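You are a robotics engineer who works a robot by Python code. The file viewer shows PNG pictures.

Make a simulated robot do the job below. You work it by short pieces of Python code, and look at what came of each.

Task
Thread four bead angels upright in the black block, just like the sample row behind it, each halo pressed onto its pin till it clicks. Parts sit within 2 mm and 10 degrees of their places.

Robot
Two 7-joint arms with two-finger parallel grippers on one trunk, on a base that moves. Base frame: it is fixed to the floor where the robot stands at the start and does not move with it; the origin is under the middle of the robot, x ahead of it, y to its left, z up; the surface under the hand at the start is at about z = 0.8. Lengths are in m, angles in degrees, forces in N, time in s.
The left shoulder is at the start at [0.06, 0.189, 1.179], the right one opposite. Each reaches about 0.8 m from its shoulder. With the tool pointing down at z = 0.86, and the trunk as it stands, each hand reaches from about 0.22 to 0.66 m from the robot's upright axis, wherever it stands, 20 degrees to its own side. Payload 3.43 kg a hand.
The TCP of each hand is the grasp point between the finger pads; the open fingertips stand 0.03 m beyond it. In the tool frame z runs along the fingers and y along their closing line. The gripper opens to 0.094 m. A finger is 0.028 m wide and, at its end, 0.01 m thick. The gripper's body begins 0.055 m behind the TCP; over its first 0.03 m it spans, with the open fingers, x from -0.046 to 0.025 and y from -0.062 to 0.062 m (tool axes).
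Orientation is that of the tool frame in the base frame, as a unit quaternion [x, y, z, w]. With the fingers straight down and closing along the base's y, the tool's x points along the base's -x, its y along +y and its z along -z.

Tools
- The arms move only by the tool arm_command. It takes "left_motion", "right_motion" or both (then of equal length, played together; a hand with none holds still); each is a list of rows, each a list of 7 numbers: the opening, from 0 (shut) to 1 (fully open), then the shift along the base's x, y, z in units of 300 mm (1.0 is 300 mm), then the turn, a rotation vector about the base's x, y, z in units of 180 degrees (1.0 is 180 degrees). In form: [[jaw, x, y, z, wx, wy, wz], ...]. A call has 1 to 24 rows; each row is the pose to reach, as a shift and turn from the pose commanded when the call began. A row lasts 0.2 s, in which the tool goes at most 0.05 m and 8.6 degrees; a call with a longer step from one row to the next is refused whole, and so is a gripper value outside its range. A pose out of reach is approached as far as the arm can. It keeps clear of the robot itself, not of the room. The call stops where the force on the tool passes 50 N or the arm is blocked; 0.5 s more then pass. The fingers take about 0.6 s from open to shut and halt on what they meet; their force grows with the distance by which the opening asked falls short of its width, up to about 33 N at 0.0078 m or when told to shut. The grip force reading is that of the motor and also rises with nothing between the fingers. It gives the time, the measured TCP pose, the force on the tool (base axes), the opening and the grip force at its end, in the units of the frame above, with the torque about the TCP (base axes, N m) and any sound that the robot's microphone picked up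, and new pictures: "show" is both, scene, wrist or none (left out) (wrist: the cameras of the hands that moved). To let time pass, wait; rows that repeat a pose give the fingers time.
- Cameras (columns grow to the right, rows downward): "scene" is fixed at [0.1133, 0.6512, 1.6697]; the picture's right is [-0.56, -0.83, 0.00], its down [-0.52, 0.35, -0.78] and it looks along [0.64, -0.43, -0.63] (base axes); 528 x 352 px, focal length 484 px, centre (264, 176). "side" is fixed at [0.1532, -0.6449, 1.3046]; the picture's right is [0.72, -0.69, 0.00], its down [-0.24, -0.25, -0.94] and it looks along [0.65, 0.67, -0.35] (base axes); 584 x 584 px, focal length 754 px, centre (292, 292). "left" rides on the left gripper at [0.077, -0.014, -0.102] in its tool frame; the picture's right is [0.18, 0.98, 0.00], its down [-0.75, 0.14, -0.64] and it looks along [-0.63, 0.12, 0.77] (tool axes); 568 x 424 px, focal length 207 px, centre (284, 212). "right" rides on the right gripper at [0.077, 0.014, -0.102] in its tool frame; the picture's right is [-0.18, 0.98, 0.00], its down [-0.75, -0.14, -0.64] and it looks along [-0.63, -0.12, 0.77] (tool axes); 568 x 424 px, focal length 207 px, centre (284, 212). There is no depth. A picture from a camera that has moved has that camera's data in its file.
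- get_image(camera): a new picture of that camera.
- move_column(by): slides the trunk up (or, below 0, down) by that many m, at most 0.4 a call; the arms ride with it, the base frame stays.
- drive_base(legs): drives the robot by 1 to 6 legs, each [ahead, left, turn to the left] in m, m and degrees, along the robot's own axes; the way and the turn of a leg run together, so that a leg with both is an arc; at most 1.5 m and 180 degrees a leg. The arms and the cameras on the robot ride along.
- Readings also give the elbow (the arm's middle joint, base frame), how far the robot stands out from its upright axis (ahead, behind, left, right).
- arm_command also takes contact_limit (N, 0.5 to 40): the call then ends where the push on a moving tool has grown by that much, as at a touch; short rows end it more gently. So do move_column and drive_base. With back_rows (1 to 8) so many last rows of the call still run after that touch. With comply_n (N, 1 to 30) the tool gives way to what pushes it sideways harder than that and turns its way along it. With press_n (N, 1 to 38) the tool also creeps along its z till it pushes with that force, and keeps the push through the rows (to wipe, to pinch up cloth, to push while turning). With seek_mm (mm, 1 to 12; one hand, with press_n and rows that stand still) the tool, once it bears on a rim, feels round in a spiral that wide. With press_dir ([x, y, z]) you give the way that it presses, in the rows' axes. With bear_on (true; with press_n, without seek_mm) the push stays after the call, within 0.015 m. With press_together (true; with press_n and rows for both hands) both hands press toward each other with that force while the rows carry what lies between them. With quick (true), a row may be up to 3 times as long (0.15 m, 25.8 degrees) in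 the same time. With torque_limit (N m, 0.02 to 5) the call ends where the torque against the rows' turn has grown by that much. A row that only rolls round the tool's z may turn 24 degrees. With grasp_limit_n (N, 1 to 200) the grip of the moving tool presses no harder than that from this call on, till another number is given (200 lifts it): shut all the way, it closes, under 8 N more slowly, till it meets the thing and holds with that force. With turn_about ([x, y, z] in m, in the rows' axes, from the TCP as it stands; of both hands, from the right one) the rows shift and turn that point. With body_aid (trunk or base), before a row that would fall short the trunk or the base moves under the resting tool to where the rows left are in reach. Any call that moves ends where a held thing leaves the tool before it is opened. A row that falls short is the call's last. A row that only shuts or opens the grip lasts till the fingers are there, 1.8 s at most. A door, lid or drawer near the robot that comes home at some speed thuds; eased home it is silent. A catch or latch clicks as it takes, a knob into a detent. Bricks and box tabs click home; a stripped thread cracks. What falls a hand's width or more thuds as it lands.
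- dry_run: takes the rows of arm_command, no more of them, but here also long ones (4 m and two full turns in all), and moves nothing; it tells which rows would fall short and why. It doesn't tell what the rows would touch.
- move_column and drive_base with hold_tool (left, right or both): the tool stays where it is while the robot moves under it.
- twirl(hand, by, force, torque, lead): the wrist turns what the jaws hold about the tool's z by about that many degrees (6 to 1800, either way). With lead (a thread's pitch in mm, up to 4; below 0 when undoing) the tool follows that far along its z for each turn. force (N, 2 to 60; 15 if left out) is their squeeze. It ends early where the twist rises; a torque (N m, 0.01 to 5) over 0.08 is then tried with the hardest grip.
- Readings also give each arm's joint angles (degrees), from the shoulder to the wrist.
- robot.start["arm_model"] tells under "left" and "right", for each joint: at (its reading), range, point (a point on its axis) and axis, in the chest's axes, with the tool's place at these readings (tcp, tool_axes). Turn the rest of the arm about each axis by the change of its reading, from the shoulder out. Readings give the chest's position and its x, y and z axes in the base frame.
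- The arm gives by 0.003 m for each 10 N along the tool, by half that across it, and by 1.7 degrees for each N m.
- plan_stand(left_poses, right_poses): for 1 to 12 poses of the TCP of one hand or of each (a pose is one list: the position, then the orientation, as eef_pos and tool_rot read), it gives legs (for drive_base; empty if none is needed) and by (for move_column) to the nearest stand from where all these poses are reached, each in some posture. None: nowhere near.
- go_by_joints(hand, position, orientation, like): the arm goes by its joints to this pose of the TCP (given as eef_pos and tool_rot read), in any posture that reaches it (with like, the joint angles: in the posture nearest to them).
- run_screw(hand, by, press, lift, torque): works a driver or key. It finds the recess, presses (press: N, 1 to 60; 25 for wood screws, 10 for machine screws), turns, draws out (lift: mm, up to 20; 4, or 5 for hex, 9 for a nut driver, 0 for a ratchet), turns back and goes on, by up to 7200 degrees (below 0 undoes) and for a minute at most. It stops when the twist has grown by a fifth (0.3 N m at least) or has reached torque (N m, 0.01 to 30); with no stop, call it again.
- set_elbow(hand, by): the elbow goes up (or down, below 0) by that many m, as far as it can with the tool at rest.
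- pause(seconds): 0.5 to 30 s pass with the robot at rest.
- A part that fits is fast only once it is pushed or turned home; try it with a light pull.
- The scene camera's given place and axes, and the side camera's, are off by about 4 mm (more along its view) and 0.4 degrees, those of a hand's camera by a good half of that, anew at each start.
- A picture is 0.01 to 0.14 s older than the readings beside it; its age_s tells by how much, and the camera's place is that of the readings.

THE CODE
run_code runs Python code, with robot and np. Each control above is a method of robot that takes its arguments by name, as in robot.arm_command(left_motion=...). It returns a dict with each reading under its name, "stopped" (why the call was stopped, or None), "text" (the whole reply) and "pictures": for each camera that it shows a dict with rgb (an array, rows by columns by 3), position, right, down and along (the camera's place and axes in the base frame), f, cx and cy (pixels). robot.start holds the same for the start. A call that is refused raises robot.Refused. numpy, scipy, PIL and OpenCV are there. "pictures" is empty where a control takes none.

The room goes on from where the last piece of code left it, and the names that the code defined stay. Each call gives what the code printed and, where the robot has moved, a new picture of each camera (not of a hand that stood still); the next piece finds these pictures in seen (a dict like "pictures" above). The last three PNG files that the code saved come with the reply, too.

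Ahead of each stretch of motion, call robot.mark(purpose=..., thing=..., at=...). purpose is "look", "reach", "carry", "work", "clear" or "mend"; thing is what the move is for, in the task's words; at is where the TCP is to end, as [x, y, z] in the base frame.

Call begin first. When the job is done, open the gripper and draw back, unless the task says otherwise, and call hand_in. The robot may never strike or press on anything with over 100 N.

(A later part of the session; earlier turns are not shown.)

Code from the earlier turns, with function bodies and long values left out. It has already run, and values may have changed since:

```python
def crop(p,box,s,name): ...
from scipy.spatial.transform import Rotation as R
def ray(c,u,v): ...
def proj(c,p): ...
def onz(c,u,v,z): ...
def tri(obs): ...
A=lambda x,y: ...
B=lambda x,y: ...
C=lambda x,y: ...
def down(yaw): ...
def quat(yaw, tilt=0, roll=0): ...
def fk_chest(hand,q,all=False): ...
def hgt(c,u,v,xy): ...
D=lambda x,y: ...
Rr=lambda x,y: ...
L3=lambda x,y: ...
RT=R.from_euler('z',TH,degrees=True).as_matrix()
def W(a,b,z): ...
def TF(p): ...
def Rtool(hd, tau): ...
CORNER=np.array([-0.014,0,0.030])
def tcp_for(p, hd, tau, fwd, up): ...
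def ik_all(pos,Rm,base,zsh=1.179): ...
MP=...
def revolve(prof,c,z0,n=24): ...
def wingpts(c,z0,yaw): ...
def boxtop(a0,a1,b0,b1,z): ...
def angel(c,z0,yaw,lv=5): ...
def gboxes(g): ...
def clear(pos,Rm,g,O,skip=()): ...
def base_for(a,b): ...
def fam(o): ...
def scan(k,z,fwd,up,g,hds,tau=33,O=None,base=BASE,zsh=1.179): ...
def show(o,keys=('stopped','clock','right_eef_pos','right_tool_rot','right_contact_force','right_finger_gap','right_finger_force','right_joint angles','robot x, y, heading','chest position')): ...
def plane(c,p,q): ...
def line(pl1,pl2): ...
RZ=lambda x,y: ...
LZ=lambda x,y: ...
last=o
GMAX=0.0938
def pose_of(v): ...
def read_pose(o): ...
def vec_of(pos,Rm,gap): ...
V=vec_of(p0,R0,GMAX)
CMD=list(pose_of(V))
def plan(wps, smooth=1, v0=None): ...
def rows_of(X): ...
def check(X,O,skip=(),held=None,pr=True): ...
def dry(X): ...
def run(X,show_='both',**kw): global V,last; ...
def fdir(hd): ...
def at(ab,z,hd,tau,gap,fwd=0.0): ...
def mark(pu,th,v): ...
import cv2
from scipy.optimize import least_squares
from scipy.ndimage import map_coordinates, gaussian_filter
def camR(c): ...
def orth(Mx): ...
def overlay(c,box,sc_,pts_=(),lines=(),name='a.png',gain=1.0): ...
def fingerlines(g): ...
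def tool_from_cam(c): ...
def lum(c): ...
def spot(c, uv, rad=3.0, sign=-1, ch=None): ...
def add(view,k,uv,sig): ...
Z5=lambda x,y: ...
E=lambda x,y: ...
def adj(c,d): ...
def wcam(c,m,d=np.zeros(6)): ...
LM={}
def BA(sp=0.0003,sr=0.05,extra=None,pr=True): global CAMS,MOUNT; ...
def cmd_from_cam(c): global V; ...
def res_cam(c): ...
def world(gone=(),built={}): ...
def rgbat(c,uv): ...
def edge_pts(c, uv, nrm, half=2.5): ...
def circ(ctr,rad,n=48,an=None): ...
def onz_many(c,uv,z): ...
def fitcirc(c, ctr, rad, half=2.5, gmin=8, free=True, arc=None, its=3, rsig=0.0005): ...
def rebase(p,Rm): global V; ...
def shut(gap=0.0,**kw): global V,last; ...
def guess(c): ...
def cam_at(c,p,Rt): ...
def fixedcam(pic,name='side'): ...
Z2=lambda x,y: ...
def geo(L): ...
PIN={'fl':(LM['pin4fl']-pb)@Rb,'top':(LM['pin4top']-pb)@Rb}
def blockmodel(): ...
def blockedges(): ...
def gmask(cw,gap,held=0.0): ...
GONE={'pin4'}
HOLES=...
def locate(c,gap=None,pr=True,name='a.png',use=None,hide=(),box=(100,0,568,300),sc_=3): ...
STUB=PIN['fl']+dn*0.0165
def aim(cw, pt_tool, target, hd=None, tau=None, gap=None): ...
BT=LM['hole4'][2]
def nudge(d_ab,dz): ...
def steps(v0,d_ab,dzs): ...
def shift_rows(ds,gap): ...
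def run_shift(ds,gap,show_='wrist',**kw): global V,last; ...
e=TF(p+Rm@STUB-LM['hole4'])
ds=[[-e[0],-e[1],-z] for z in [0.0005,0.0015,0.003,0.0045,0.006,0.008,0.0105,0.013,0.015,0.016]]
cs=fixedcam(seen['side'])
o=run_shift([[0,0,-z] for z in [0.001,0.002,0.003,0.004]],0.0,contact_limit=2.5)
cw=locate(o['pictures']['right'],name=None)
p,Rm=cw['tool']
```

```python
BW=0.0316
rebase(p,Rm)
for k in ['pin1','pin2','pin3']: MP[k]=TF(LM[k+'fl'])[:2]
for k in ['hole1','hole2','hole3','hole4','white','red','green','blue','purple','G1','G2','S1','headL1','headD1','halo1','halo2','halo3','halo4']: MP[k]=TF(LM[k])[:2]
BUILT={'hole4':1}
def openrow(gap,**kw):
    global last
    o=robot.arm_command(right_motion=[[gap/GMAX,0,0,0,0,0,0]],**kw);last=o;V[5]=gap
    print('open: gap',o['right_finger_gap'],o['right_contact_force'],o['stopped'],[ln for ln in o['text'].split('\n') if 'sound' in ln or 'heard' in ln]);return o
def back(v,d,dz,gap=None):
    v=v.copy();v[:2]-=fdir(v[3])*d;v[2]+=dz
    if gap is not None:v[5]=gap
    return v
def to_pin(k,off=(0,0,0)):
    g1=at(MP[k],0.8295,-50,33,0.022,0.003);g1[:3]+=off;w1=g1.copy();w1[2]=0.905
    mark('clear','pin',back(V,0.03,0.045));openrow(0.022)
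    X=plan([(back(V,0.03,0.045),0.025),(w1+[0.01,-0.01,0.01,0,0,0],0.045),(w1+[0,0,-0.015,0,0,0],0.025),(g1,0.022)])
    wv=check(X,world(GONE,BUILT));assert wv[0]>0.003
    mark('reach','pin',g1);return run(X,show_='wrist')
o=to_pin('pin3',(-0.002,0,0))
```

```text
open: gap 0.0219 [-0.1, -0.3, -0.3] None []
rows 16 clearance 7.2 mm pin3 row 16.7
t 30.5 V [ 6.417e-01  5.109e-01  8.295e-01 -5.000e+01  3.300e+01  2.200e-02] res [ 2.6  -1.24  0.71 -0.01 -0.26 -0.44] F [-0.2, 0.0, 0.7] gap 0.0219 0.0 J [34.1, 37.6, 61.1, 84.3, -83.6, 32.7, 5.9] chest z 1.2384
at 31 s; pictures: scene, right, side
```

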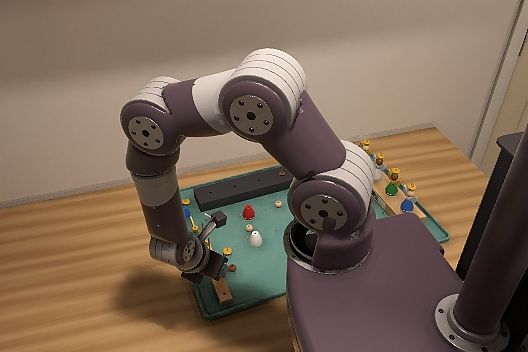

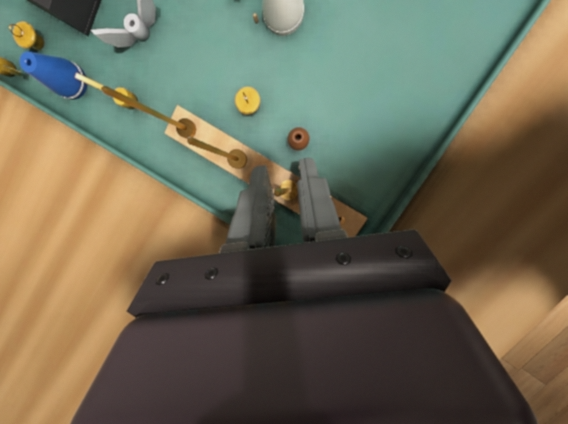

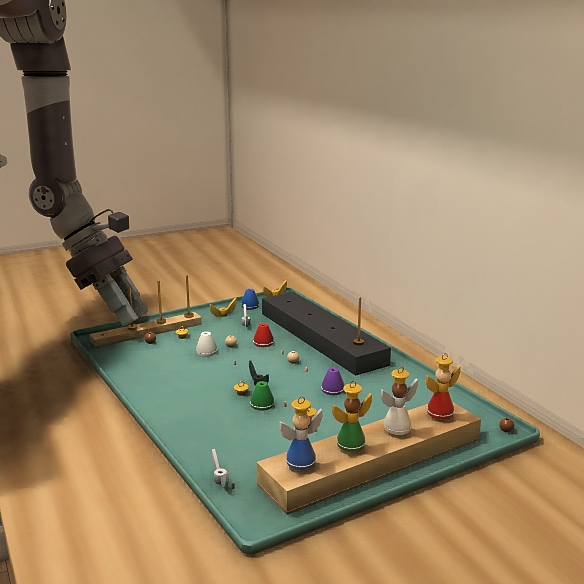

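```python
HOLES.remove('G1')
def pincheck(k):
    global cw,p,Rm
    cw=locate(seen['right'],box=(0,0,400,250),sc_=4,use=[x for x in HOLES+['halo1','halo4','pin1fl','pin2fl'] if x!=k+'fl']);p,Rm=cw['tool']
    F=fitcirc(cw,LM[k+'fl'],0.008,rsig=0.0002)
    print('flange map',np.round((LM[k+'fl']-p)@Rm*1000,2),'seen',np.round((F['c']-p)@Rm*1000,2),F['n'],'top',np.round((LM[k+'top']-p)@Rm*1000,2))
    overlay(cw,(260,165,320,215),14,pts_=[proj(cw,LM[k+'top']),F['uv']]+list(F['e']),name='b.png',gain=1.3)
    return F
F=pincheck('pin3')
cs=fixedcam(seen['side']);overlay(cs,(345,290,375,352),18,lines=[proj(cs,np.array([LM['hole4'],LM['hole4']+[0,0,0.073]]))],name='c.png')
```

```text
located: vs readings [-0.4  0.8 -0.1] [-0.02 -0.05 -0.05] vs cmd [1.16 0.41 0.03] [ 0.04 -0.3  -0.5 ]
   [('blue', [-0.0, 0.2]), ('S1', [-0.4, 0.3]), ('headD1', [-0.2, -0.0]), ('halo1', [0.3, -0.6]), ('halo4', [3.8, -1.5]), ('pin1fl', [1.5, -2.7]), ('pin2fl', [0.1, 0.2]), ('halo1', [-0.2, 0.3]), ('halo4', [-0.4, -0.1]), ('pin1fl', [-0.0, 0.4]), ('pin2fl', [-0.1, 0.2])] edges []
flange map [-15.21  -0.38  38.88] seen [-15.19  -0.77  38.9 ] 34 top [ 22.89  -0.62 -19.14]
at 31 s; pictures: a.png, b.png, c.png
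```

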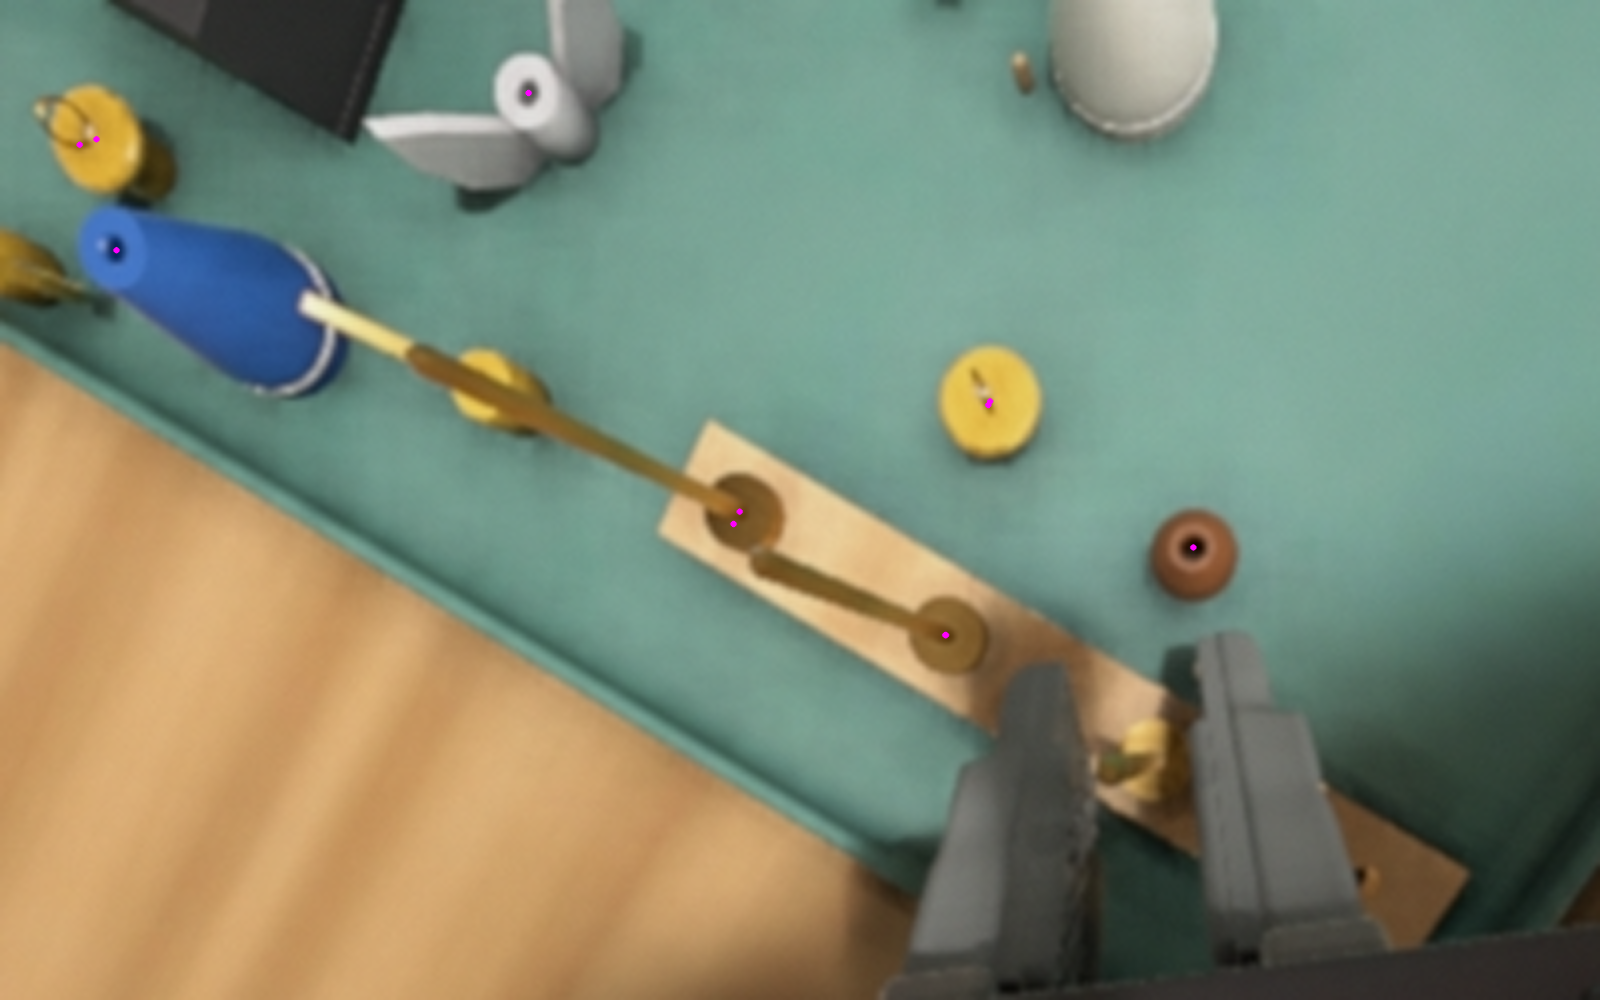

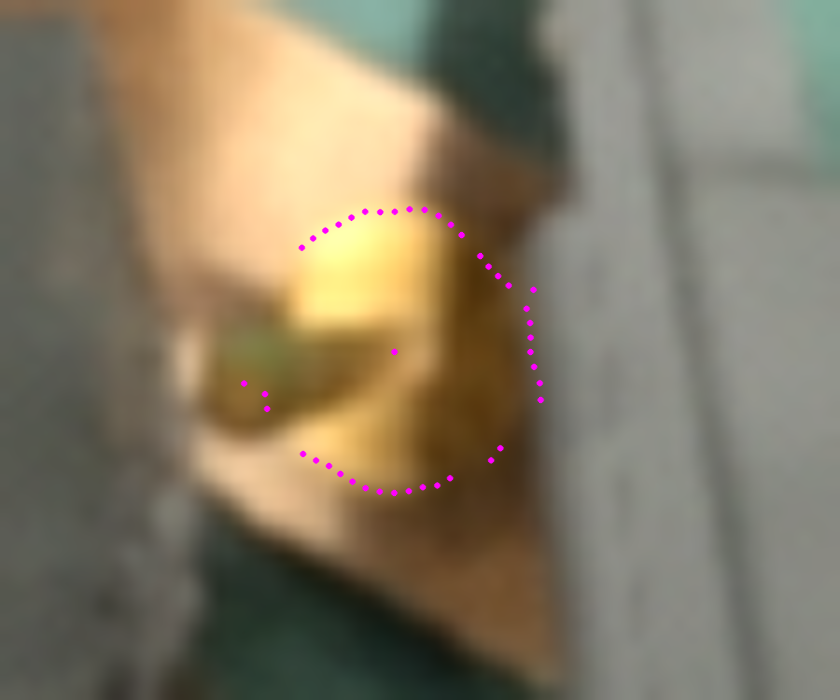

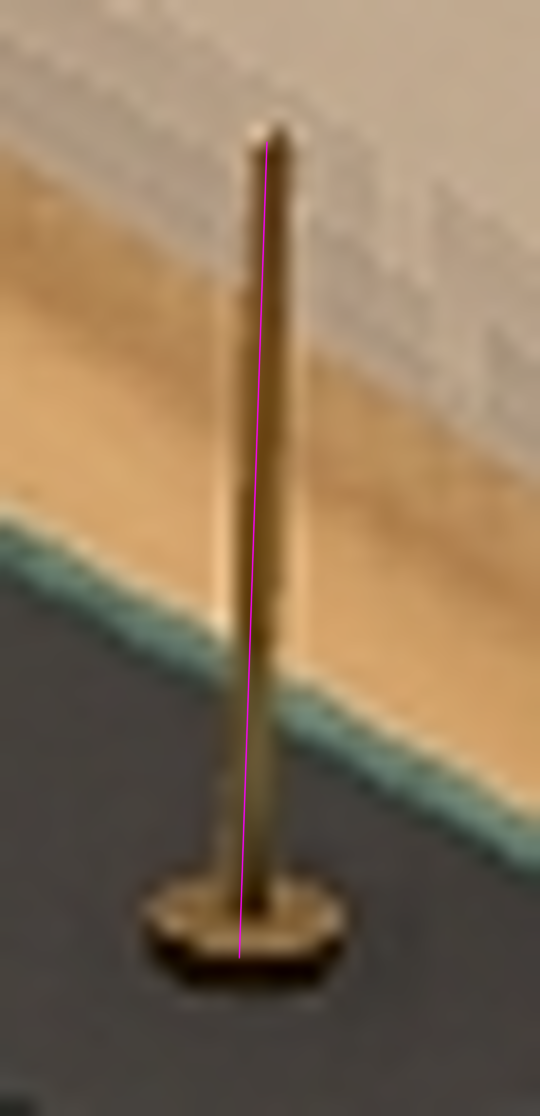

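```python
_locate=locate
import inspect
def locate(c,gap=None,pr=True,name='a.png',skip=(),hide=(),box=(100,0,568,300),sc_=3,o=None):
    o=last if o is None else o
    gap=o['right_finger_gap'] if gap is None else gap
    pc,Rc=tool_from_cam(c);pr_,Rr_=read_pose(o)
    p0=(pc+pr_)/2;R0=R.from_matrix([Rc,Rr_]).mean().as_matrix();x=np.zeros(6)
    cam=lambda x:cam_at(c,p0+x[:3],R.from_rotvec(x[3:]).as_matrix()@R0)
    mk=gmask(cam(x),gap)
    for hh in hide: cv2.fillPoly(mk,[cv2.convexHull(proj(cam(x),hh@R0.T+p0).round().astype(np.int32))],1)
    vis=lambda uv:(uv[:,0]>5)&(uv[:,0]<563)&(uv[:,1]>5)&(uv[:,1]<419)&(mk[np.clip(uv[:,1].astype(int),0,423),np.clip(uv[:,0].astype(int),0,567)]==0)
    I=gaussian_filter(lum(c),1.2)-gaussian_filter(lum(c),4)
    # what stands on the block hides parts of it
    mk2=np.zeros_like(mk)
    for k,lv in BUILT.items():
        if lv>1:
            X=revolve([(0.018,0),(0.018,0.012),(0.009,0.04)] if lv==2 else [(0.018,0),(0.028,0.06),(0.012,0.085)],TF(LM[k]),BT)@RT.T
            if ((X-cam(x)['position'])@cam(x)['along']>0.01).all(): cv2.fillPoly(mk2,[cv2.convexHull(proj(cam(x),X).round().astype(np.int32))],1)
    mk|=mk2
    for it,half in enumerate((4.0,2.0,1.5)):
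        cw=cam(x);S=[];Ed=[]
        for k in HOLES:
            if k in GONE or k not in LM or k in skip or k in BUILT: continue
            uv=proj(cw,LM[k]);d=(LM[k]-cw['position'])@cw['along']
            if d<0.03 or not vis(uv[None])[0]: continue
            h=int(half+1);u0,v0=int(uv[0]),int(uv[1]);win=I[max(v0-h,0):v0+h+1,max(u0-h,0):u0+h+1];j=np.unravel_index(win.argmin(),win.shape)
            if win.min()>-4: continue
            q=spot(c,(max(u0-h,0)+j[1]+.5,max(v0-h,0)+j[0]+.5),max(2.5,0.0042*206/d))
            if it==0 or np.hypot(*(q-uv))<2: S.append((k,LM[k],q))
        for k in ['halo1','halo2','halo3','halo4','pin1fl','pin2fl','pin3fl','pin4fl','hole1fl','hole2fl','hole3fl','hole4fl']:
            k0=k.replace('fl','')
            if k0 in GONE or k0 in skip or k not in LM or BUILT.get(k0,1)!=1: continue
            rad=0.0102 if k[:2]=='ha' else 0.0079
            if (LM[k]-cw['position'])@cw['along']>0.03 and vis(proj(cw,circ(LM[k],rad,8))).all():
                try:
                    F=fitcirc(cw,LM[k],rad,half=half+0.5,rsig=0.0002)
                    if F['n']>28:S.append((k,LM[k],F['uv']))
                except Exception: pass
        for a_,b_ in blockedges():
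            n_=int(np.linalg.norm(b_-a_)/0.004);X=a_+np.linspace(0.04,0.96,n_)[:,None]*(b_-a_);X=X[(X-cw['position'])@cw['along']>0.03]
            if len(X)<2: continue
            uv=proj(cw,X);ok=vis(uv)
            if ok.sum()<3: continue
            t=uv[-1]-uv[0];t/=np.linalg.norm(t);nr=np.array([t[1],-t[0]]);e,g,k2=edge_pts(c,uv[ok],np.tile(nr,(ok.sum(),1)),half);k2&=g>6
            if k2.sum()>2: Ed.append((X[ok][k2],e[k2],nr))
        def f(x):
            cw=cam(x);r_=[x[:3]/0.001,x[3:]/np.radians(0.1)]
            for k,X,uv in S:r_.append((proj(cw,X)-uv)/(0.2 if k.startswith('hole') else 0.35))
            for X,e,nr in Ed:r_.append((proj(cw,X)-e)@nr/(0.25*np.sqrt(max(1,len(X)/3))))
            return np.concatenate(r_)
        so=least_squares(f,x,x_scale=0.001,loss='soft_l1',f_scale=1.0);x=so.x
    cw=cam(x);cw['S']=S;cw['raw']=c
    if pr:
        p,Rt=cw['tool'];print('located: vs readings',np.round(TF(x[:3])*1000,1),np.round(np.degrees(x[3:]),2),'vs cmd',np.round(TF(p+Rt@CORNER-CMD[0]-CMD[1]@CORNER)*1000,2),np.round(np.degrees(RT.T@R.from_matrix(Rt@CMD[1].T).as_rotvec()),2))
        print('  ',[(k,np.round(proj(cw,X)-uv,1).tolist()) for k,X,uv in S],'edges',[(len(X),round(float(np.median((proj(cw,X)-e)@nr)),2)) for X,e,nr in Ed])
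    if name: overlay(cw,box,sc_,pts_=[uv for k,X,uv in S]+[e_ for X,e,nr in Ed for e_ in e],name=name)
    return cw
def pincheck(k):
    global cw,p,Rm
    cw=locate(seen['right'],name=None,skip=(k,));p,Rm=cw['tool']
    F=fitcirc(cw,LM[k+'fl'],0.008,rsig=0.0002)
    print('flange map',np.round((LM[k+'fl']-p)@Rm*1000,2),'seen',np.round((F['c']-p)@Rm*1000,2),F['n'],'top',np.round((LM[k+'top']-p)@Rm*1000,2))
    overlay(cw,(260,165,320,215),10,pts_=[proj(cw,LM[k+'top']),F['uv']]+list(F['e']),name='b.png',gain=1.3)
    return F
KEEP=[]
def carry_pin(k,hole,F,off=(0,0,0)):
    global PIN,STUB
    fl=((F['c']+LM[k+'fl'])/2-p)@Rm;top=(LM[k+'top']-p)@Rm;PIN={'fl':fl,'top':top};STUB=fl+Rm.T@np.array([0,0,-0.0165]);STUB[1]=-0.0005
    KEEP.append(cw);rebase(p,Rm);mark('reach','pin',V);shut();GONE.add(k)
    t1=aim(cw,STUB,LM[hole]+[0,0,0.005],-50,33);t1[:3]+=off
    X=plan([(back(V,0,0.03),0.015),(back(V,0,0.056),0.03),(back(t1,0.015,0.016),0.042),(t1,0.014)])
    wv=check(X,world(GONE,BUILT));assert wv[0]>0.004
    mark('carry','pin',t1);return run(X,show_='wrist')
def stubcheck(hole):
    global cw,p,Rm,e
    cw=locate(seen['right'],box=(130,40,568,310),sc_=3);p,Rm=cw['tool'];e=TF(p+Rm@STUB-LM[hole])
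    print('stub - hole',np.round(e*1000,2),'pin top px',np.round(proj(cw,p+Rm@PIN['top']),1),np.round(spot(cw,proj(cw,p+Rm@PIN['top']),2.5,1),1))
    cs=fixedcam(seen['side']);pl=np.array([STUB,PIN['top']])@Rm.T+p;u,v=proj(cs,LM[hole]).astype(int)
    overlay(cs,(u-14,v-22,u+14,v+8),26,pts_=[proj(cs,LM[hole])],lines=[proj(cs,pl)],name='b.png',gain=1.8)
F=pincheck('pin3');o=carry_pin('pin3','hole3',F,(0.001,0,0))
```

```text
located: vs readings [-0.4  0.9 -0.1] [-0.02 -0.07 -0.02] vs cmd [1.19 0.53 0.04] [ 0.05 -0.31 -0.47]
   [('blue', [0.2, -0.0]), ('S1', [-0.2, 0.1]), ('headD1', [-0.1, -0.2]), ('halo1', [-0.0, 0.2]), ('halo4', [-0.2, -0.4]), ('pin1fl', [0.1, 0.3]), ('pin2fl', [0.1, 0.0])] edges []
flange map [-15.15  -0.27  38.93] seen [-15.2   -0.77  38.9 ] 34 top [ 22.95  -0.53 -19.09]
shut: gap 0.0071 force 33.2 [0.2, -0.3, 0.3] None
rows 14 clearance 10.0 mm rack row 0.0
t 34.9 V [  0.9038   0.314    0.863  -50.      33.       0.    ] res [ 1.27 -3.68 -0.33 -0.11 -0.27 -0.03] F [0.0, -0.1, -0.2] gap 0.0071 33.0 J [83.6, 55.2, 31.7, 69.9, -88.3, 25.3, -45.4] chest z 1.2399
at 35 s; pictures: scene, right, side, b.png
```

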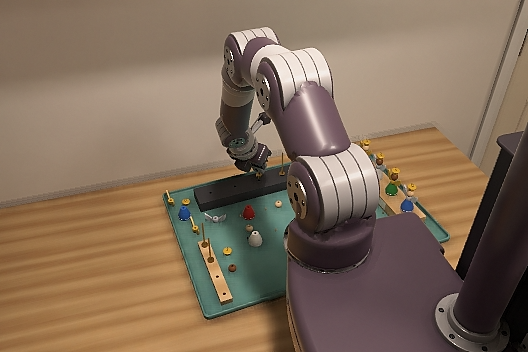

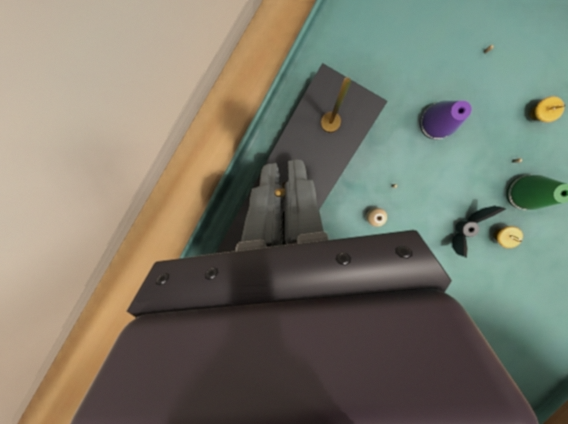

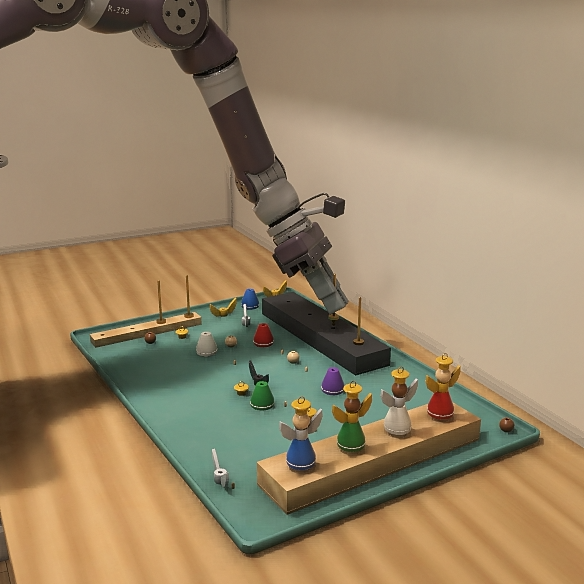

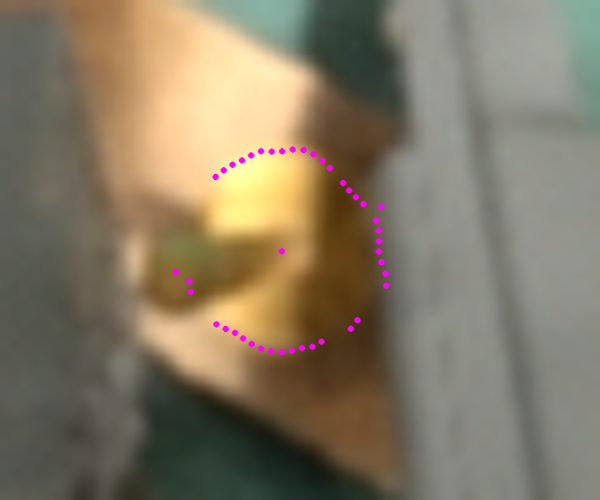

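```python
stubcheck('hole3')
```

```text
located: vs readings [-1.2  1.  -0.7] [0.02 0.19 0.02] vs cmd [-0.55 -1.37 -1.03] [-0.07 -0.06  0.01]
   [('purple', [0.4, -0.2]), ('halo2', [0.1, 0.1])] edges [(22, -0.11), (15, -0.03), (22, -0.16)]
stub - hole [ 0.48 -1.4   3.98] pin top px [277.6 192.2] [278.2 193.1]
at 35 s; pictures: a.png, b.png
```

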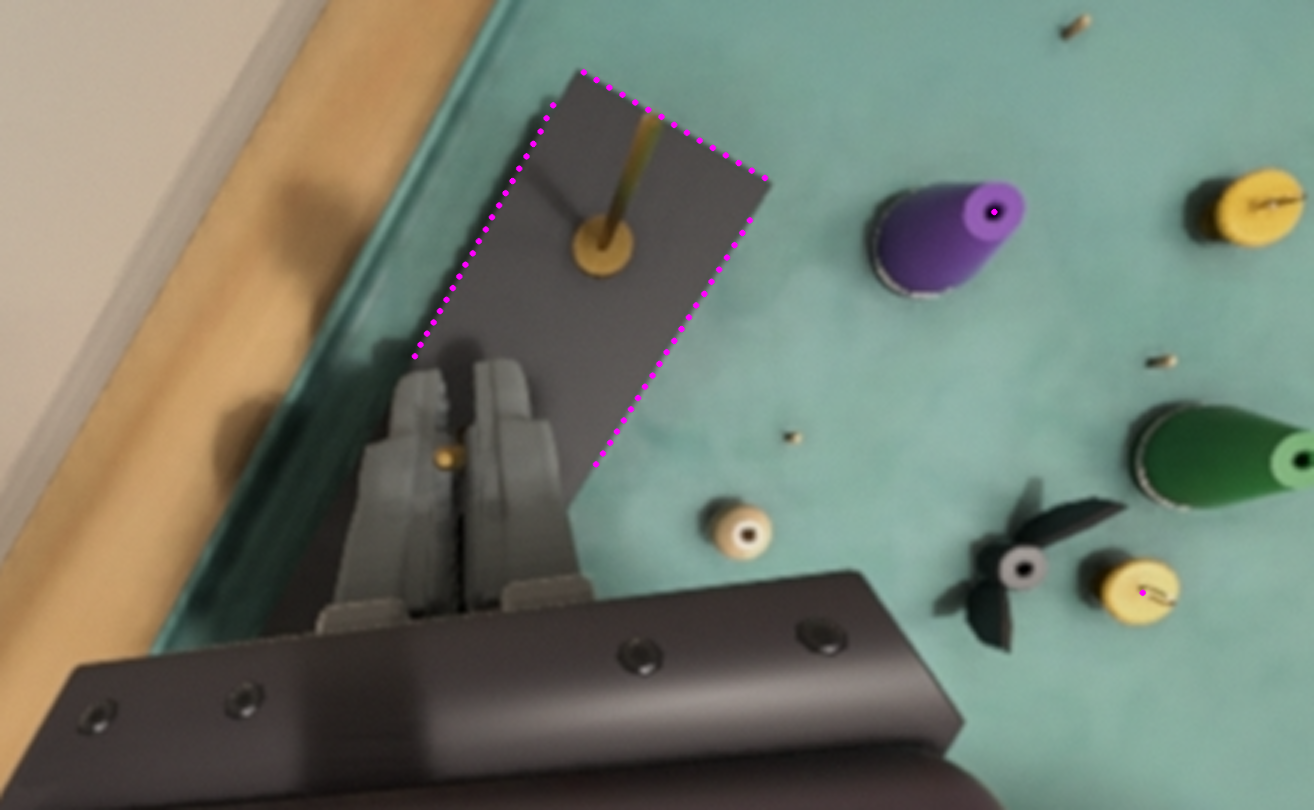

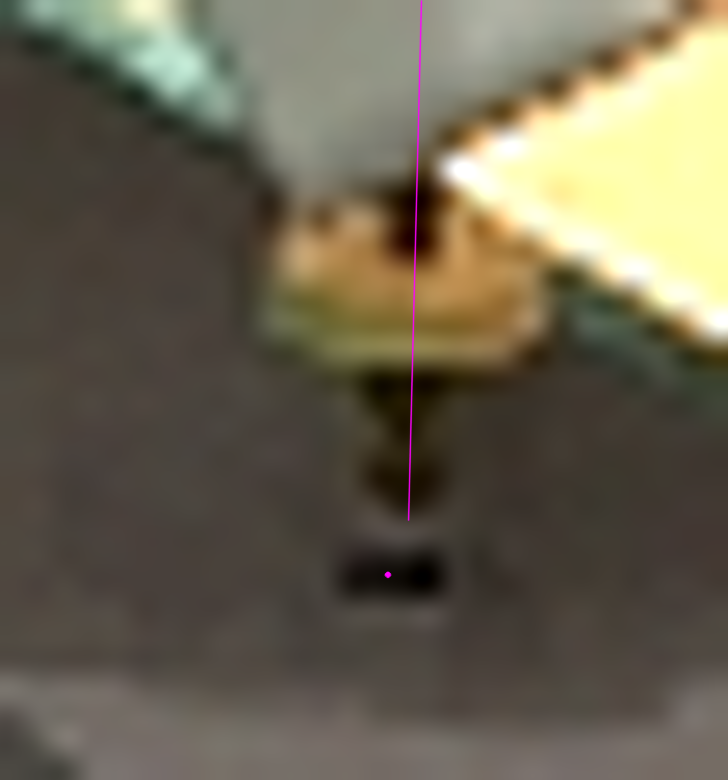

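```python
def note_flange(cw,hole):
    F=fitcirc(cw,LM[hole]+[0,0,0.0035],0.008,rsig=0.0002);LM[hole+'fl']=F['c'];print(hole,'flange off',np.round(TF(F['c']-LM[hole])*1000,2),F['n'])
note_flange(cw,'hole4');KEEP.append(cw)
LM['headL2']=onz(cw,*spot(cw,(130+748/3,40+535/3),4),LM['headL1'][2]);LM['black']=onz(cw,*spot(cw,(130+1024/3,40+569/3),4),LM['G1'][2]);HOLES.append('black')
print(TF(LM['headL2']),TF(LM['black']));MP['headL2']=TF(LM['headL2'])[:2];MP['black']=TF(LM['black'])[:2]
def seat_pin(cor):
    rebase(p,Rm);tot=e[2]+0.0125+0.0035
    zs=np.r_[0.0005,np.arange(0.002,e[2]+0.0035,0.0017),np.linspace(e[2]+0.005,tot,6)]
    mark('carry','pin',nudge(np.array(cor),-tot+0.002));o=run_shift([[cor[0],cor[1],-z] for z in zs],0.0,contact_limit=2.5)
    return o
def seatcheck(hole):
    global cw,p,Rm
    cw=locate(last['pictures']['right'],name=None);p,Rm=cw['tool'];d=TF(p+Rm@PIN['fl']-LM[hole]);print('flange top',np.round(d*1000,2));rebase(p,Rm);return d
o=seat_pin((-0.00028,0.00127));d=seatcheck('hole3')
```

```text
hole4 flange off [-0.15 -0.42  3.5 ] 55
[0.82022047 0.28965543 0.82091713] [0.74171016 0.25439548 0.8157343 ]
chest axes: [[0.3036, 0.9528, -0.0002], [-0.9528, 0.3036, 0.0008], [0.0009, 0.0, 1.0]]
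stops so far: 1
stopped in row 11 (right hand): the force on the tool changed by as much as was asked; the commanded pose now lies on the row's line, as far along as the tool got
t 37.8 V [  0.9052   0.3126   0.8465 -49.987   33.0917   0.    ] F [0.4, -0.1, 0.7] M [-0.02, -0.02, -0.02] gap 0.0071 32.9 J [83.3, 57.9, 32.4, 67.2, -89.5, 25.4, -43.8]
located: vs readings [-2.3  0.5 -1. ] [0.   0.19 0.02] vs cmd [-2.64  1.88 -1.29] [ 0.06 -0.    0.01]
   [('purple', [0.5, -0.1]), ('headL2', [0.1, -0.1]), ('black', [-0.1, 0.1]), ('halo2', [0.1, 0.2]), ('hole4fl', [0.0, 0.0])] edges [(27, -0.13), (13, -0.03), (23, -0.16)]
flange top [-0.2   0.51  3.69]
at 38 s; pictures: scene, right, side
```

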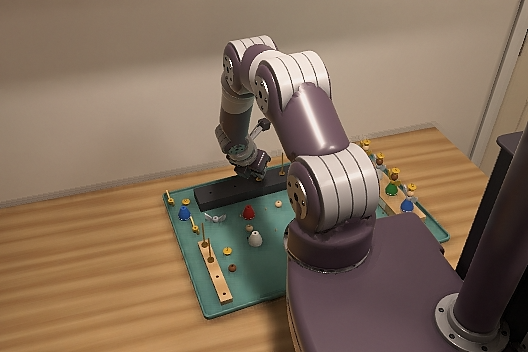

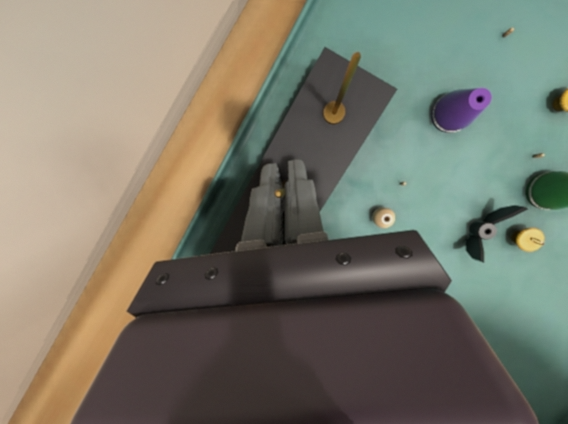

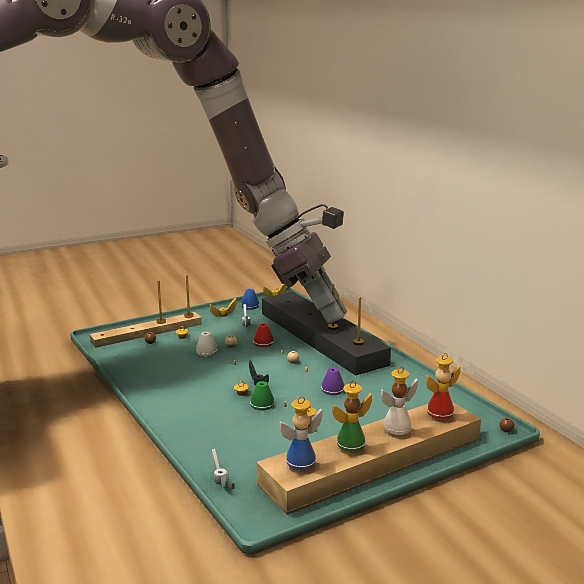

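```python
BUILT['hole3']=1
o=to_pin('pin2',(-0.0012,0,0))
```

```text
open: gap 0.0217 [0.2, 0.2, 0.0] None []
rows 14 clearance 7.4 mm pin2 row 14.7
t 42.1 V [ 6.923e-01  5.111e-01  8.295e-01 -5.000e+01  3.300e+01  2.200e-02] res [-0.16 -1.1   1.21 -0.1  -0.13  0.11] F [-0.6, 0.8, 0.4] gap 0.0217 0.1 J [41.1, 40.5, 57.1, 80.1, -83.0, 33.3, -3.9] chest z 1.2384
at 42 s; pictures: scene, right, side
```

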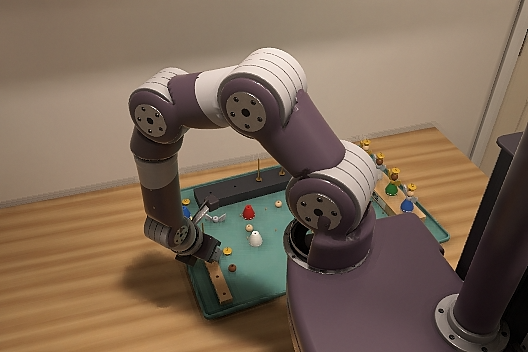

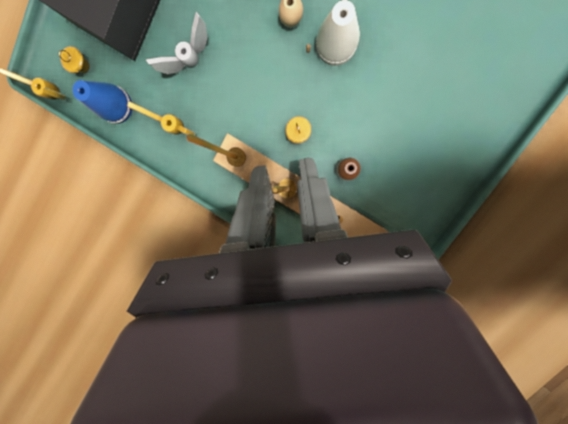

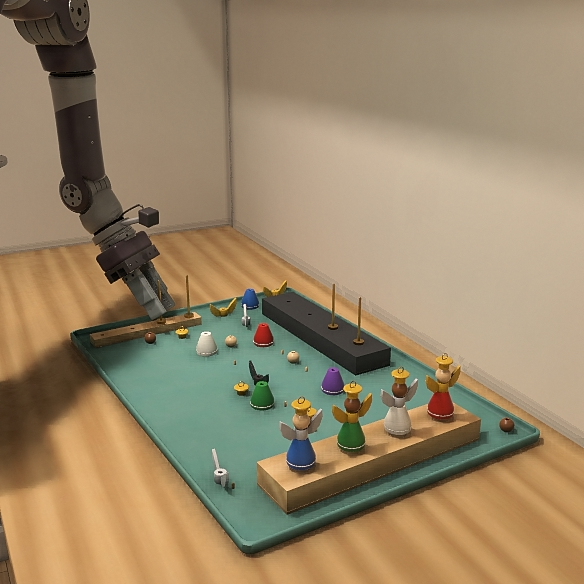

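```python
F=pincheck('pin2')
```

```text
located: vs readings [-0.6  0.7  0.3] [-0.01 -0.01 -0.12] vs cmd [-1.11  0.91  1.55] [-0.01 -0.1  -0.02]
   [('white', [-0.6, -0.1]), ('blue', [0.3, 0.5]), ('G2', [-0.0, 0.6]), ('S1', [-0.0, 0.6]), ('headD1', [0.1, -0.0]), ('halo1', [0.2, 0.6]), ('halo4', [-0.3, 0.2]), ('pin1fl', [-0.5, 0.1])] edges [(4, -0.11), (11, -0.27)]
flange map [-14.9   -1.17  40.88] seen [-14.85  -0.05  40.91] 22 top [ 22.86  -1.14 -17.34]
at 42 s; pictures: b.png
```

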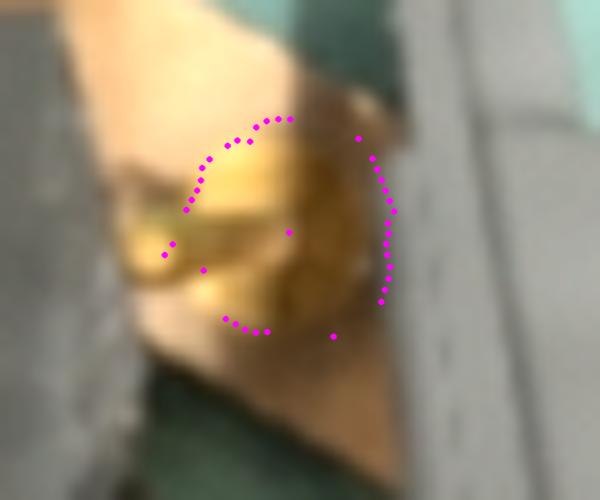

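```python
def shut_at(d_tool,gap_mid=None,**kw):
    # small shift (tool axes) on the way to shutting
    global last
    d=TF(CMD[1]@np.asarray(d_tool));g0=V[5]
    o=robot.arm_command(right_motion=shift_rows([d,d],[g0-0.004 if gap_mid is None else gap_mid,0.0]),show='wrist',**kw);last=o
    CMD[0]=CMD[0]+RT@d;V[:3]+=d;V[5]=0
    print('shut: gap',o['right_finger_gap'],'force',o['right_finger_force'],o['right_contact_force'],o['stopped']);return o
def carry_pin(k,hole,dy,off=(0,0,0)):
    global PIN,STUB,cw,p,Rm
    KEEP.append(cw);rebase(p,Rm);mark('reach','pin',V)
    o=shut_at([0,dy,0]) if abs(dy)>0.0004 else shut(show='wrist')
    GONE.add(k);cw=locate(o['pictures']['right'],name=None);p,Rm=cw['tool'];rebase(p,Rm)
    fl=(LM[k+'fl']-p)@Rm;top=(LM[k+'top']-p)@Rm;PIN={'fl':fl,'top':top};STUB=fl+Rm.T@np.array([0,0,-0.0165]);print(np.round(fl*1000,2),np.round(top*1000,2));STUB[1]=-0.0005
    t1=aim(cw,STUB,LM[hole]+[0,0,0.005],-50,33);t1[:3]+=off
    X=plan([(back(V,0,0.03),0.015),(back(V,0,0.056),0.03),(back(t1,0.015,0.016),0.042),(t1,0.014)])
    wv=check(X,world(GONE,BUILT));assert wv[0]>0.004
    mark('carry','pin',t1);return run(X,show_='wrist')
o=carry_pin('pin2','hole2',-0.0009,(0.0008,0.0004,0))
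```

```text
shut: gap 0.0067 force 33.0 [0.6, -0.4, 0.9] None
located: vs readings [-0.2  0.7 -0. ] [-0.03  0.03 -0.13] vs cmd [ 2.01 -0.71 -0.06] [-0.05 -0.07  0.02]
   [('white', [-0.6, -0.0]), ('blue', [0.3, 0.4]), ('G2', [0.3, 0.7]), ('S1', [-0.1, 0.6]), ('headD1', [0.1, 0.0]), ('halo1', [0.2, 0.5]), ('halo4', [-0.3, 0.3]), ('pin1fl', [-0.4, 0.1])] edges [(5, -0.15), (11, -0.2)]
[-16.42   0.82  39.83] [ 21.42   0.83 -18.34]
rows 12 clearance 9.1 mm pin1 row 5.3
t 46.5 V [  0.9033   0.3817   0.8645 -50.      33.       0.    ] res [ 1.56 -2.15 -0.66 -0.05  0.12  0.22] F [0.1, 0.3, -0.9] gap 0.0067 32.5 J [74.5, 56.3, 30.7, 68.5, -77.7, 29.0, -48.2] chest z 1.2391
at 46 s; pictures: scene, right, side
```

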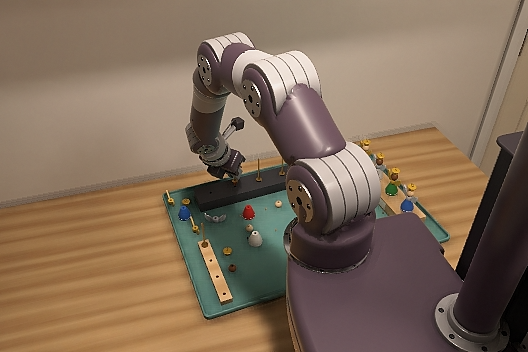

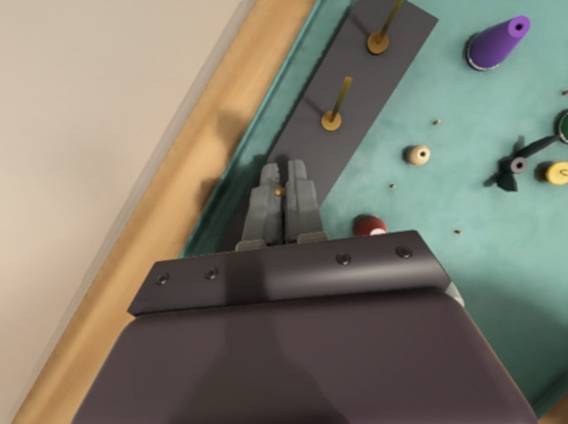

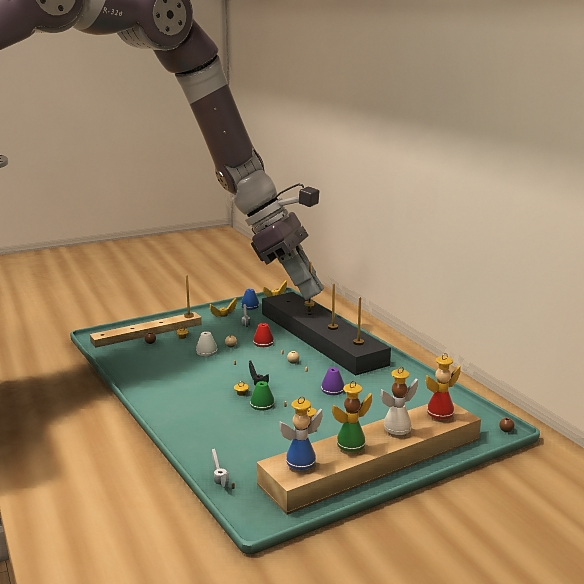

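```python
stubcheck('hole2')
```

```text
located: vs readings [-1.4  0.5 -0.7] [-0.02  0.06  0.03] vs cmd [-1.2  -0.24 -1.69] [0.01 0.2  0.27]
   [('purple', [0.5, -0.1]), ('headL2', [0.0, -0.3]), ('black', [-0.1, 0.4]), ('hole4fl', [-0.0, 0.0])] edges [(38, -0.11), (5, -0.03), (40, -0.1)]
stub - hole [-0.48  0.18  3.3 ] pin top px [281.  193.5] [281.  193.5]
at 46 s; pictures: a.png, b.png
```

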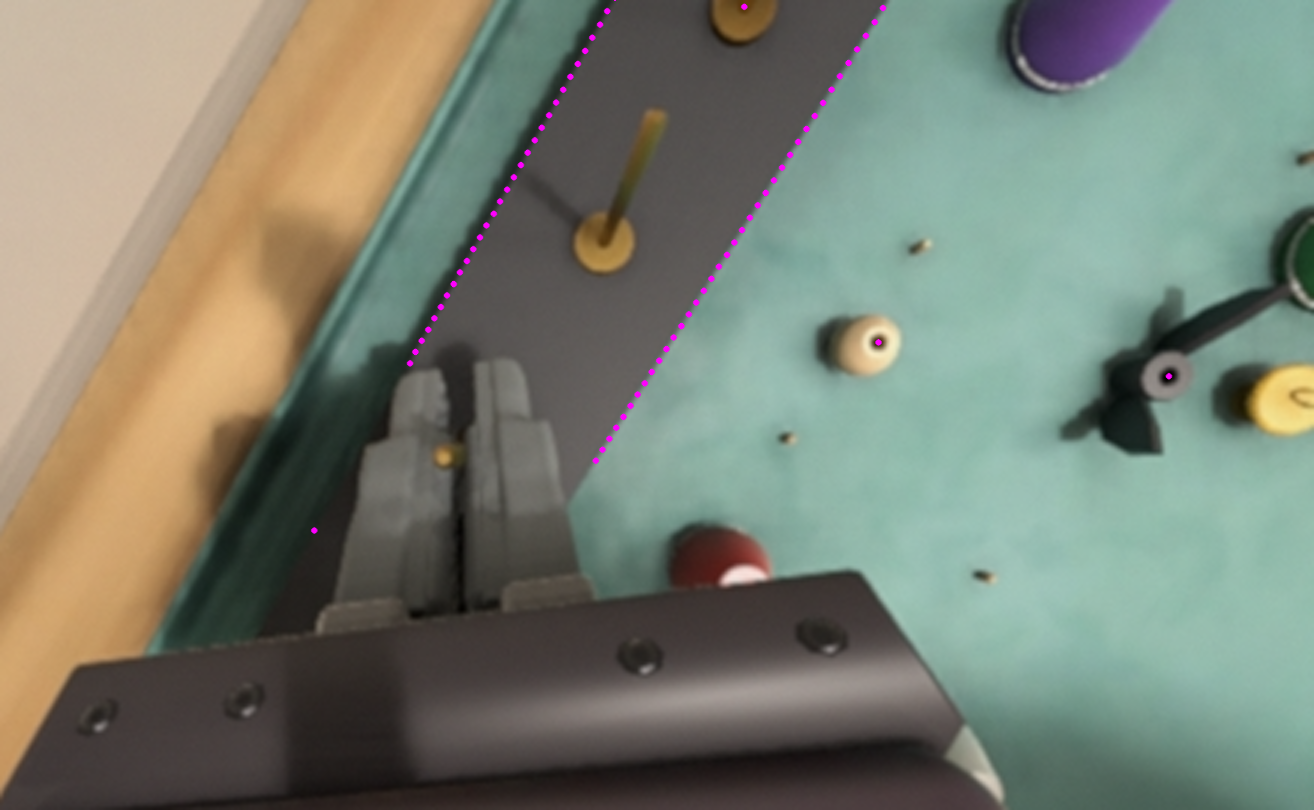

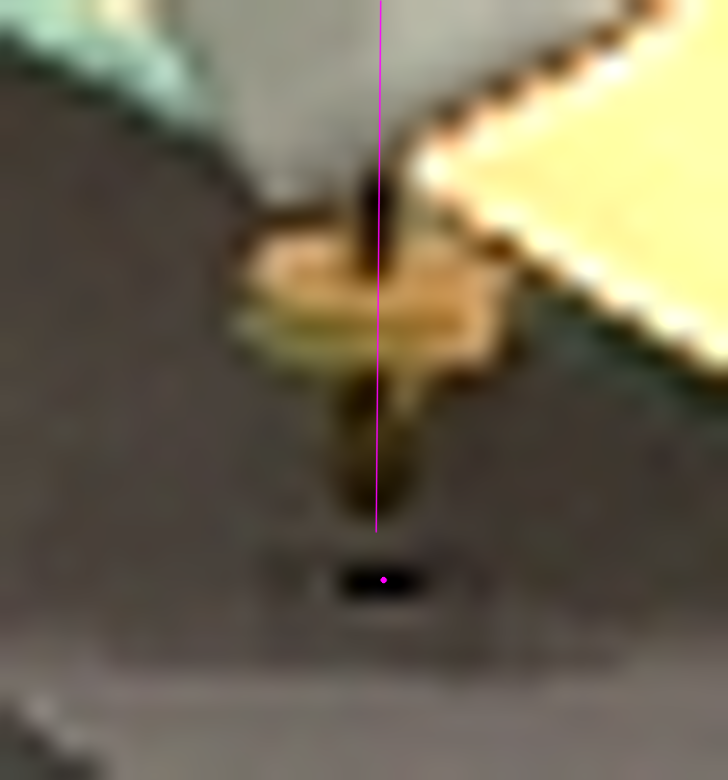

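```python
note_flange(cw,'hole3');KEEP.append(cw)
o=seat_pin((0.0004,-0.00015));d=seatcheck('hole2')
```

```text
hole3 flange off [-0.27 -0.33  3.5 ] 55
chest axes: [[0.3036, 0.9528, -0.0005], [-0.9528, 0.3036, 0.0008], [0.0009, 0.0002, 1.0]]
stops so far: 1
stopped in row 10 (right hand): the force on the tool changed by as much as was asked; the commanded pose now lies on the row's line, as far along as the tool got
t 49.0 V [  0.9061   0.3782   0.8474 -49.726   32.8616   0.    ] F [0.2, 0.2, -0.2] M [-0.04, 0.0, -0.01] gap 0.0067 33.0 J [74.6, 59.3, 30.7, 65.9, -78.5, 28.8, -47.4]
located: vs readings [-1.3  1.  -0.9] [-0.02  0.09  0.02] vs cmd [-2.74  2.6  -1.42] [-0.04  0.02 -0.  ]
   [('purple', [0.5, -0.0]), ('headL2', [0.1, -0.3]), ('black', [-0.1, 0.4]), ('hole3fl', [0.0, 0.0]), ('hole4fl', [-0.1, 0.0])] edges [(38, -0.14), (41, -0.17)]
flange top [-0.06 -1.33  3.  ]
at 49 s; pictures: scene, right, side
```

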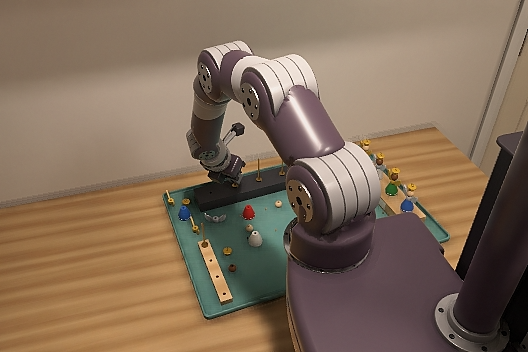

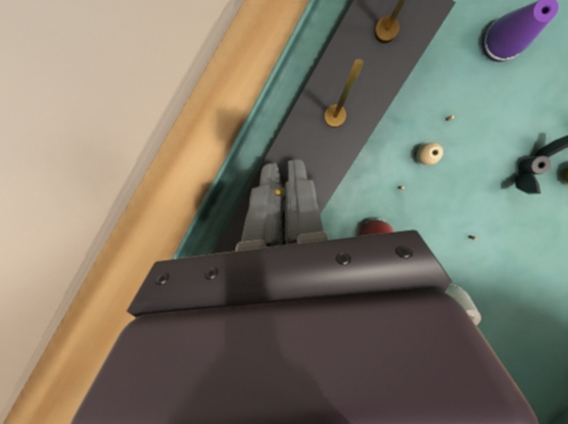

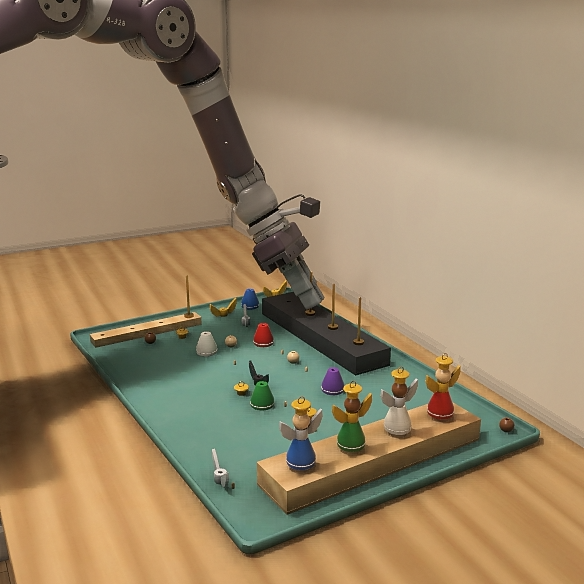

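```python
BUILT['hole2']=1
o=to_pin('pin1',(-0.0008,0,0))
```

```text
open: gap 0.0222 [0.0, 0.2, 0.1] None []
rows 12 clearance 7.5 mm pin1 row 12.7
t 52.5 V [ 7.424e-01  5.113e-01  8.295e-01 -5.000e+01  3.300e+01  2.200e-02] res [ 1.35 -2.2   1.81 -0.07  0.21 -0.07] F [0.8, -0.3, -0.3] gap 0.0222 0.1 J [47.4, 45.8, 50.0, 76.0, -79.5, 33.5, -15.3] chest z 1.2385
at 52 s; pictures: scene, right, side
```

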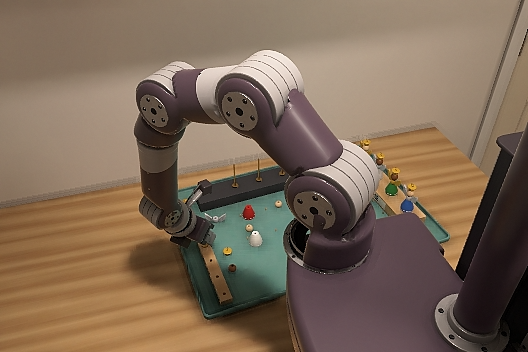

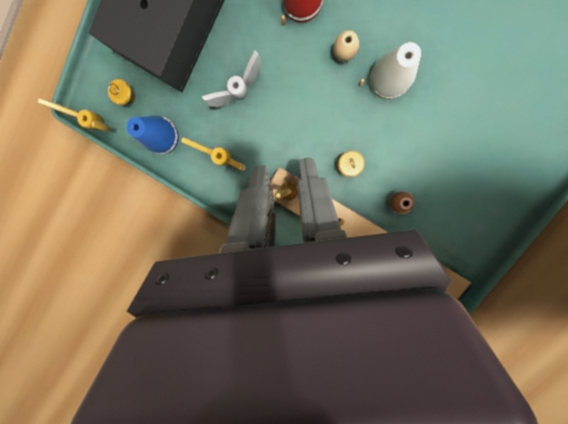

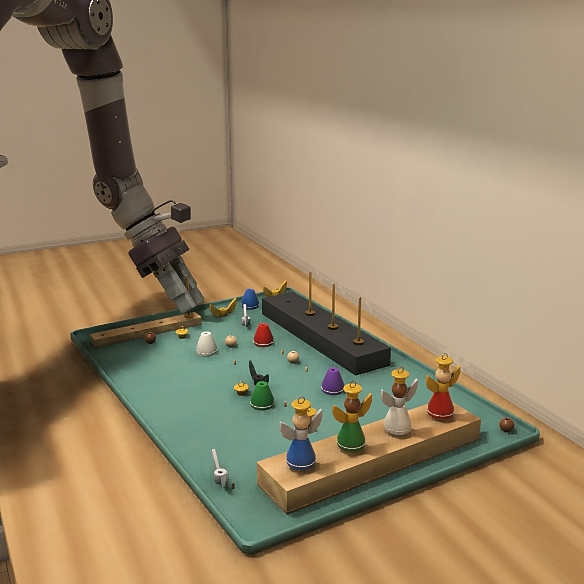

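```python
HOLES.append('G1');F=pincheck('pin1');crop(seen['right'],(40,40,260,190),7,'a.png')
```

```text
located: vs readings [-0.3  1.2  0.1] [ 0.05  0.1  -0.15] vs cmd [ 0.8  -0.76  1.63] [-0.    0.33 -0.26]
   [('white', [-0.4, 0.0]), ('blue', [0.2, 0.5]), ('G2', [-0.1, 0.5]), ('S1', [0.1, 0.6]), ('headL1', [0.1, 0.4]), ('headD1', [0.1, -0.1]), ('G1', [-0.1, 0.5]), ('halo1', [0.4, 0.8]), ('halo4', [-0.6, -0.3])] edges [(3, -0.26), (12, -0.41), (15, -0.19)]
flange map [-17.23  -0.54  39.47] seen [-16.93  -0.73  39.66] 42 top [ 20.75  -0.35 -18.66]
at 52 s; pictures: b.png, a.png
```

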